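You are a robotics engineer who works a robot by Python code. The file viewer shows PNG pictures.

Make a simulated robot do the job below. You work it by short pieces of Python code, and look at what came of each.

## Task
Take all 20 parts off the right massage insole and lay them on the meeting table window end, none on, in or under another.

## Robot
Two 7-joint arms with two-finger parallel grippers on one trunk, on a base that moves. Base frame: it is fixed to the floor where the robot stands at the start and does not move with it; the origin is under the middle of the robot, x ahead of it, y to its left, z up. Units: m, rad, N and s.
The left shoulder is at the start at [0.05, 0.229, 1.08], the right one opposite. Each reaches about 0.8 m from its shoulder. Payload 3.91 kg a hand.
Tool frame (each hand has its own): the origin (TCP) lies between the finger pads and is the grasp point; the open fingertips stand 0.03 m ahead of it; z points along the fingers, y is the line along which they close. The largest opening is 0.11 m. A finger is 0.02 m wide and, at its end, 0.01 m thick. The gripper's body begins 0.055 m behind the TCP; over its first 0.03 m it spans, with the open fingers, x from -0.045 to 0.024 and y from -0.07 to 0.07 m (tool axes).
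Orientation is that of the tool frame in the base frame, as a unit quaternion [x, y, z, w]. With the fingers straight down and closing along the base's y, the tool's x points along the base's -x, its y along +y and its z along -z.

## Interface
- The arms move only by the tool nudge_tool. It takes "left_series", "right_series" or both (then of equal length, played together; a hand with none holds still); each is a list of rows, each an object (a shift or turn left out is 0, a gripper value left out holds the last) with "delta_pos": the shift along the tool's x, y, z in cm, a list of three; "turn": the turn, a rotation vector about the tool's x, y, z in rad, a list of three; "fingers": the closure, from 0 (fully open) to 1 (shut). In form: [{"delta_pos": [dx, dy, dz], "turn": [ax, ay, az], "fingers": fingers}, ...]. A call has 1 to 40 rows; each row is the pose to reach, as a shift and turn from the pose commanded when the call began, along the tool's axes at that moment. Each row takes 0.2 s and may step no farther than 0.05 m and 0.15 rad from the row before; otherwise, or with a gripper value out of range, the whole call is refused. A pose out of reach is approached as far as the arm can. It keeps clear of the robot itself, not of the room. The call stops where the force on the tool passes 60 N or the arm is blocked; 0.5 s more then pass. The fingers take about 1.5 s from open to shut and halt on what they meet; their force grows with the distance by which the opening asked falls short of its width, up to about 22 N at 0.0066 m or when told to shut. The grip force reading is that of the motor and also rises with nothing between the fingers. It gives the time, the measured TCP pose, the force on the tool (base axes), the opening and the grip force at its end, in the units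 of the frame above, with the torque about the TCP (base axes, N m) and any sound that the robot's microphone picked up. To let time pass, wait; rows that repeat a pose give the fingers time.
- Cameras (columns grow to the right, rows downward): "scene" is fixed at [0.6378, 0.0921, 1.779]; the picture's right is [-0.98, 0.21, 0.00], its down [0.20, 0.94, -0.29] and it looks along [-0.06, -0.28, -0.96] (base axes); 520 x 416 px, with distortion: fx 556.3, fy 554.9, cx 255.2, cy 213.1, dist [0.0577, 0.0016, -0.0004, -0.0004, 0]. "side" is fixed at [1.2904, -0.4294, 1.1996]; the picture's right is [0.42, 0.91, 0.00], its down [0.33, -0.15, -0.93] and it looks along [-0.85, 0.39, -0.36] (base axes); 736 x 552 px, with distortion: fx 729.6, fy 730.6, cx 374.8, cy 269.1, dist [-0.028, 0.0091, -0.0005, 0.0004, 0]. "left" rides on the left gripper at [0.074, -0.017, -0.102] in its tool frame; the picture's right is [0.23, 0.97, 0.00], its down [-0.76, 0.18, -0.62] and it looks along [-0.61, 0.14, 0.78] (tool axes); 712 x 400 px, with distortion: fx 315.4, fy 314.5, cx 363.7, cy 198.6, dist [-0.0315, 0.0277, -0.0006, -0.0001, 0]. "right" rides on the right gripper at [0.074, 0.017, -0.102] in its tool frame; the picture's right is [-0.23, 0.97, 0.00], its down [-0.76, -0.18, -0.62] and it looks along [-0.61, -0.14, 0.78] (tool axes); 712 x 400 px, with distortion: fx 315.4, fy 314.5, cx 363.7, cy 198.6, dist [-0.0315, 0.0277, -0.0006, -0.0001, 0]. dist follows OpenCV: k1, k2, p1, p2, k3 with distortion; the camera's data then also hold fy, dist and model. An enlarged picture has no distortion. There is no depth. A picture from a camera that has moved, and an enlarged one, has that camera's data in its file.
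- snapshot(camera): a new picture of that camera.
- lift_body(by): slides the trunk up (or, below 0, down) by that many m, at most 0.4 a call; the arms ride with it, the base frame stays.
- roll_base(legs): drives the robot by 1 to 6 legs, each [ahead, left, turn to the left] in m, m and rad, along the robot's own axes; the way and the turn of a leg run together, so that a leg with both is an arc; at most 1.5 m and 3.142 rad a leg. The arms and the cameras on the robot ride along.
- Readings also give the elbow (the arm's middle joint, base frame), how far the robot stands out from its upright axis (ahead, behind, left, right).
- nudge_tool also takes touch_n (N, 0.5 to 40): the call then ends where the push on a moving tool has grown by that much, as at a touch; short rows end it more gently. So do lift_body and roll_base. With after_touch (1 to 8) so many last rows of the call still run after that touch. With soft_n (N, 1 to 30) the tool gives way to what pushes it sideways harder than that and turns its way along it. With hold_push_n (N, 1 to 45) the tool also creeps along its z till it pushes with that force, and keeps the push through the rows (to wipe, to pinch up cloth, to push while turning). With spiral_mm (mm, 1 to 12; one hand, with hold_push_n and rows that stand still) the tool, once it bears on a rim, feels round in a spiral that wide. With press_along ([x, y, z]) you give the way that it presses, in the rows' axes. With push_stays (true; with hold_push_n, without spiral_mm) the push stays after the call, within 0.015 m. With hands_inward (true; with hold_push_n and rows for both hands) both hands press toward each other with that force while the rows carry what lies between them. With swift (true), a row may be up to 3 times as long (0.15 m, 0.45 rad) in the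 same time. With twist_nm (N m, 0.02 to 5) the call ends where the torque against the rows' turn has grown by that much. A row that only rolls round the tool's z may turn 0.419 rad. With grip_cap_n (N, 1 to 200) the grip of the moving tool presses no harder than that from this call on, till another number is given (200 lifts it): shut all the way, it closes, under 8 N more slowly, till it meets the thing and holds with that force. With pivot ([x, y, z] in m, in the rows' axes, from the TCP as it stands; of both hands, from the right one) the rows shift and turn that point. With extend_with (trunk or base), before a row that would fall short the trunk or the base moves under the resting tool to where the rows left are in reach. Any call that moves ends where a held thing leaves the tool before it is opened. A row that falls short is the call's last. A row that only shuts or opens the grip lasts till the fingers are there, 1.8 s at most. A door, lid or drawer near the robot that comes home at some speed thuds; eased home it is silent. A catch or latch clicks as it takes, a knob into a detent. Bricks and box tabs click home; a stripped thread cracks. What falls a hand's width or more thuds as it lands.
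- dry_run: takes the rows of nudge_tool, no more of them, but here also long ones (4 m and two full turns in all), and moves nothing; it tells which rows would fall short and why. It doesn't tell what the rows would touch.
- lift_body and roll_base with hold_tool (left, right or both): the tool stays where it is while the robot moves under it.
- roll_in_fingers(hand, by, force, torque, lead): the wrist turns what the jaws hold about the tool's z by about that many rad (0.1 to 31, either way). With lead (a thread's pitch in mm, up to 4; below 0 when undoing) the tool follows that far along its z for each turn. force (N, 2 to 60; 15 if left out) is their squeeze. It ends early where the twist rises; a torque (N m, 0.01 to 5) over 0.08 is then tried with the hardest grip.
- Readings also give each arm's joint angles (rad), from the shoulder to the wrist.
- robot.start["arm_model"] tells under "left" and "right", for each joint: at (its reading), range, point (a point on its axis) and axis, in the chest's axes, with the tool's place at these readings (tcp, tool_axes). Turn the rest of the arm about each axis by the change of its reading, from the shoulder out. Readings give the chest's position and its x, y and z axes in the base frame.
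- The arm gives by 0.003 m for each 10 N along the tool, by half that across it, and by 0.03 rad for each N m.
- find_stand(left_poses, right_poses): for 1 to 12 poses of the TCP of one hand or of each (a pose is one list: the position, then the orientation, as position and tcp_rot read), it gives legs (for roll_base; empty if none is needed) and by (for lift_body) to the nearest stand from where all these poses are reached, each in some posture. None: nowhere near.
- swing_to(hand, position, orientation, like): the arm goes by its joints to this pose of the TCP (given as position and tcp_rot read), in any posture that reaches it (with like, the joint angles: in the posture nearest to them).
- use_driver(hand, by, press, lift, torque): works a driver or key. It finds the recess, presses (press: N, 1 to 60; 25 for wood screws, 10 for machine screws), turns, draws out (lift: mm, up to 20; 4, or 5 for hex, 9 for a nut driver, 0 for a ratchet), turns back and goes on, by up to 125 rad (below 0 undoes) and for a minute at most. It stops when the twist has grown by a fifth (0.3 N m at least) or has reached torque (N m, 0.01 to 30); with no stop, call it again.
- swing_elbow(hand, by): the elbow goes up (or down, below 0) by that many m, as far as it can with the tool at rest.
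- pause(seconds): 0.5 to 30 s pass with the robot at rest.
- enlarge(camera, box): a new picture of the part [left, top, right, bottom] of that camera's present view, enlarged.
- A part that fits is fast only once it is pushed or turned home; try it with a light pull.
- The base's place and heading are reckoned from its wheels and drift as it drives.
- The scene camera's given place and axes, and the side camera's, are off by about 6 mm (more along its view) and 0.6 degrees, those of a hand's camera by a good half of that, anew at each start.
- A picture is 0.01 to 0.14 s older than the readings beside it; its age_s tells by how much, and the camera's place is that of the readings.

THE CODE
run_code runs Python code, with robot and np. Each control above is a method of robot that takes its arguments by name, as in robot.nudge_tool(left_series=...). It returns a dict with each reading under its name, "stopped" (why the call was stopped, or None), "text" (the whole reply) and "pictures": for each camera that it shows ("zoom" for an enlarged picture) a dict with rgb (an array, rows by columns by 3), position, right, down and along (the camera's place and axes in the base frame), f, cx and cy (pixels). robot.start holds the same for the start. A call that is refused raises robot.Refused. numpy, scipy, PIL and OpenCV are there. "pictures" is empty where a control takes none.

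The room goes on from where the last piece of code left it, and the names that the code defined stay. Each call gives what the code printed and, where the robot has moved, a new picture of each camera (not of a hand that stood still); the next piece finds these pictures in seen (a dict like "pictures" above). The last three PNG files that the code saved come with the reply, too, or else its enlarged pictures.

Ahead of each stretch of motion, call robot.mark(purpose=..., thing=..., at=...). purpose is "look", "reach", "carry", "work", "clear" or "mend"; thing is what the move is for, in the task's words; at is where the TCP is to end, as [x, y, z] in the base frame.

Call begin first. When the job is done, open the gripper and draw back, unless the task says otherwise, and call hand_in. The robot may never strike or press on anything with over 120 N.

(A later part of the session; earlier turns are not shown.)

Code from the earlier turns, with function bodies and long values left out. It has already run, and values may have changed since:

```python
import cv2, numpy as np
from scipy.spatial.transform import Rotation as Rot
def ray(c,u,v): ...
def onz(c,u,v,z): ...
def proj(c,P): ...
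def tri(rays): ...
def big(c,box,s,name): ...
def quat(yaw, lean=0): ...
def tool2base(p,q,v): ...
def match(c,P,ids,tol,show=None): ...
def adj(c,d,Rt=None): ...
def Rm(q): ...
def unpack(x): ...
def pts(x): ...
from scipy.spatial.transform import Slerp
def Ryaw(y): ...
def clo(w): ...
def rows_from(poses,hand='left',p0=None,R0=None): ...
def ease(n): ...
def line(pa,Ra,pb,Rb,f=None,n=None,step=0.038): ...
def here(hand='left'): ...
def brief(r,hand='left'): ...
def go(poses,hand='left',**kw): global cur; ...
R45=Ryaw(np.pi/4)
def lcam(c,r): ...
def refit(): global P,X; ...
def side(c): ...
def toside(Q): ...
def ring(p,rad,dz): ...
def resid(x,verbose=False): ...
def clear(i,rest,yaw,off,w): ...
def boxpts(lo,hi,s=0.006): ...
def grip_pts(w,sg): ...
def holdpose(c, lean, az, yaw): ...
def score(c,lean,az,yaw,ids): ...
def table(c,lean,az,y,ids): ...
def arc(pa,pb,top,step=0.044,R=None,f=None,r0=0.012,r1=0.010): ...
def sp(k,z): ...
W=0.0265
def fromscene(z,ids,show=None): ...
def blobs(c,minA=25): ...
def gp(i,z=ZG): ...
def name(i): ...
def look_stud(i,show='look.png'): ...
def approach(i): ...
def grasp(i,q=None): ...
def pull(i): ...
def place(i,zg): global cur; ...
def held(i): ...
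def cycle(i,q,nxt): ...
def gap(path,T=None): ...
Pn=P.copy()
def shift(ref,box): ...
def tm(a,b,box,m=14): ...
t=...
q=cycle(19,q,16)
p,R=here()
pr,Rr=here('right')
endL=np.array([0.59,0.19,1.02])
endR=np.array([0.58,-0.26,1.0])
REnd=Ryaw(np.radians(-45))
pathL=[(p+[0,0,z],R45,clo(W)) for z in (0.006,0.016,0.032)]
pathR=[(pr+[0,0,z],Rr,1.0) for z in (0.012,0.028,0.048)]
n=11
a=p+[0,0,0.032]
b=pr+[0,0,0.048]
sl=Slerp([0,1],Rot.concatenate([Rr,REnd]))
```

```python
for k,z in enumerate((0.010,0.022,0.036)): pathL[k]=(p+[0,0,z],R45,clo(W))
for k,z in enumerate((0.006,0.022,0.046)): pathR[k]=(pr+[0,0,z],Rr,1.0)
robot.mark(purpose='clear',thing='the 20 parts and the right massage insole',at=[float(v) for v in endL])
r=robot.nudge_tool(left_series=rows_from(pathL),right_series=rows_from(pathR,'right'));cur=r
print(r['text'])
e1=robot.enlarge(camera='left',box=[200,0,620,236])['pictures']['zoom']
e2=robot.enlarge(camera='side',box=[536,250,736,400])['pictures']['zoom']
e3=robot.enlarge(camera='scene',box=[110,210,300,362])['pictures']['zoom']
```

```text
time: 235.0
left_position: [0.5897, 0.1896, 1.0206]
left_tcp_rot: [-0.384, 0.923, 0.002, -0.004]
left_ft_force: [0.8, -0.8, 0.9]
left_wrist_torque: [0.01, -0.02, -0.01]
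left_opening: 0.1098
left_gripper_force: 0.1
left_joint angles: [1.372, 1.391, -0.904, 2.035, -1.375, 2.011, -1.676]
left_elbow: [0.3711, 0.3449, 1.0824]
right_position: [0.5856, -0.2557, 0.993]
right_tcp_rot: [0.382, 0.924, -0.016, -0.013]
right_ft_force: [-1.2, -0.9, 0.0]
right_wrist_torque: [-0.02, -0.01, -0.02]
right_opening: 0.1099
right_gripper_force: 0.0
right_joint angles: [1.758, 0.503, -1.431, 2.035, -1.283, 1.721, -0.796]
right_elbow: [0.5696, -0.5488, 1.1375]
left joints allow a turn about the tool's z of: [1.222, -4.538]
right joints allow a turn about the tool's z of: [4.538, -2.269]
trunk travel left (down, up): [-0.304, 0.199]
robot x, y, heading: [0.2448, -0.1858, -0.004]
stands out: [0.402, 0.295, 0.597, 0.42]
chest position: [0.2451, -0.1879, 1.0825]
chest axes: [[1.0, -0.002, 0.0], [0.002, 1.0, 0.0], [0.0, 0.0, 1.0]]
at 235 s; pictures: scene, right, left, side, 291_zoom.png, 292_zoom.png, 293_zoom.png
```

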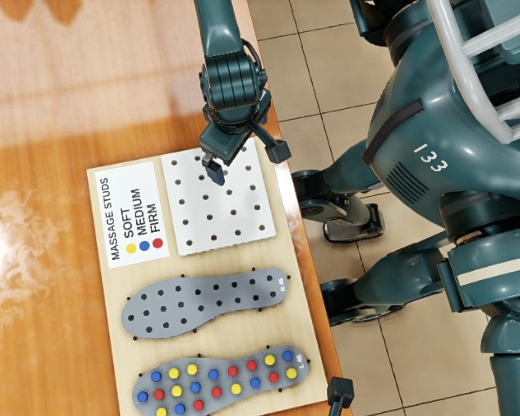

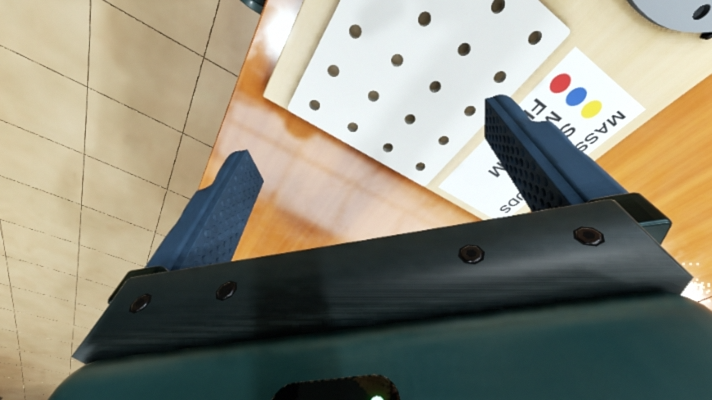

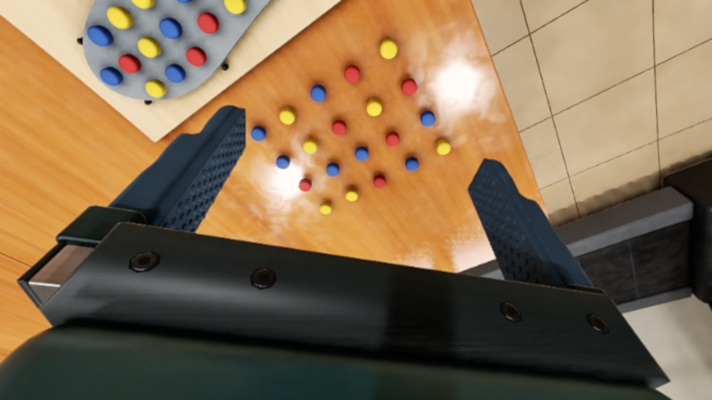

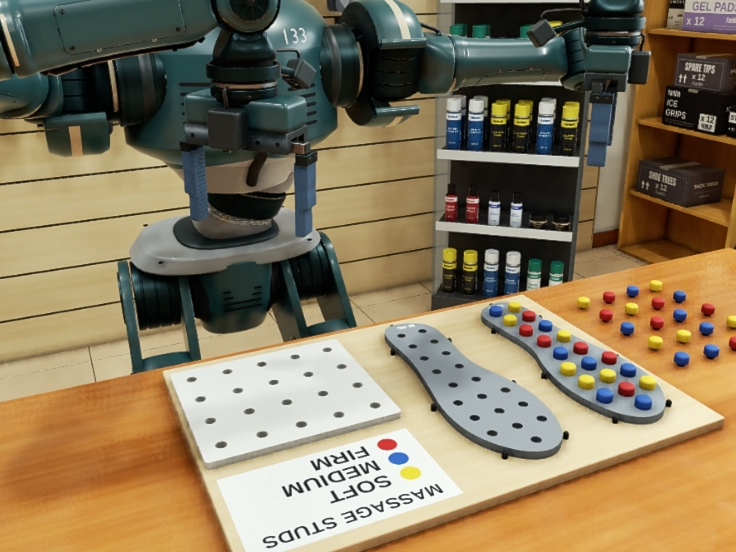

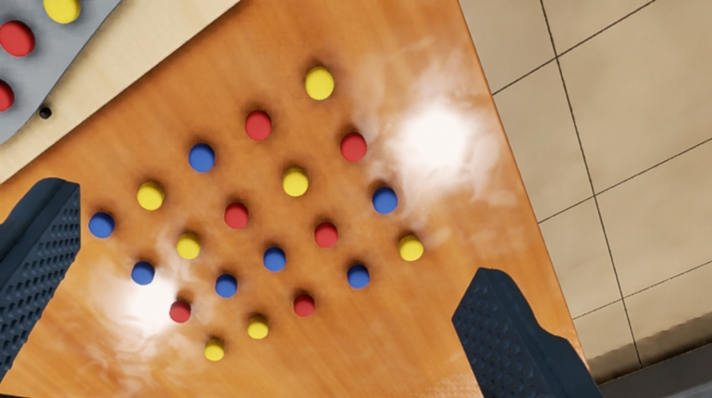

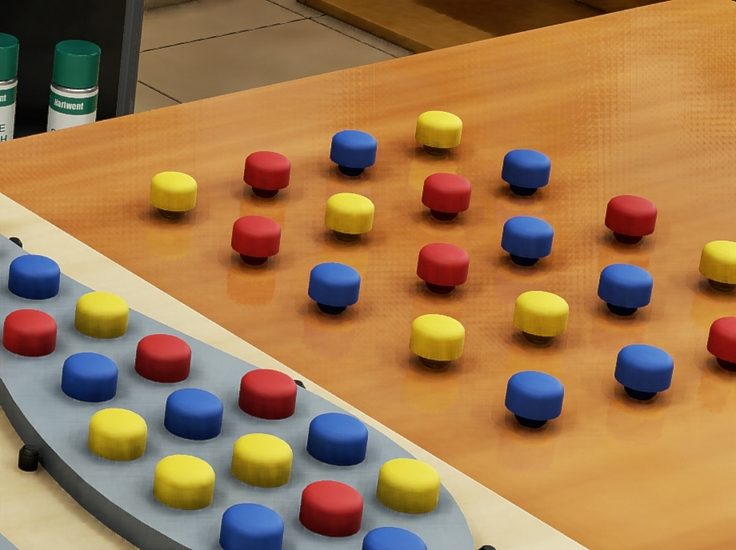

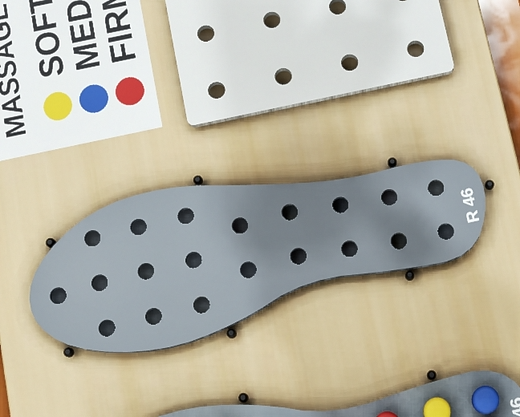

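Request:
hand_in()

```text
Handed in.
```

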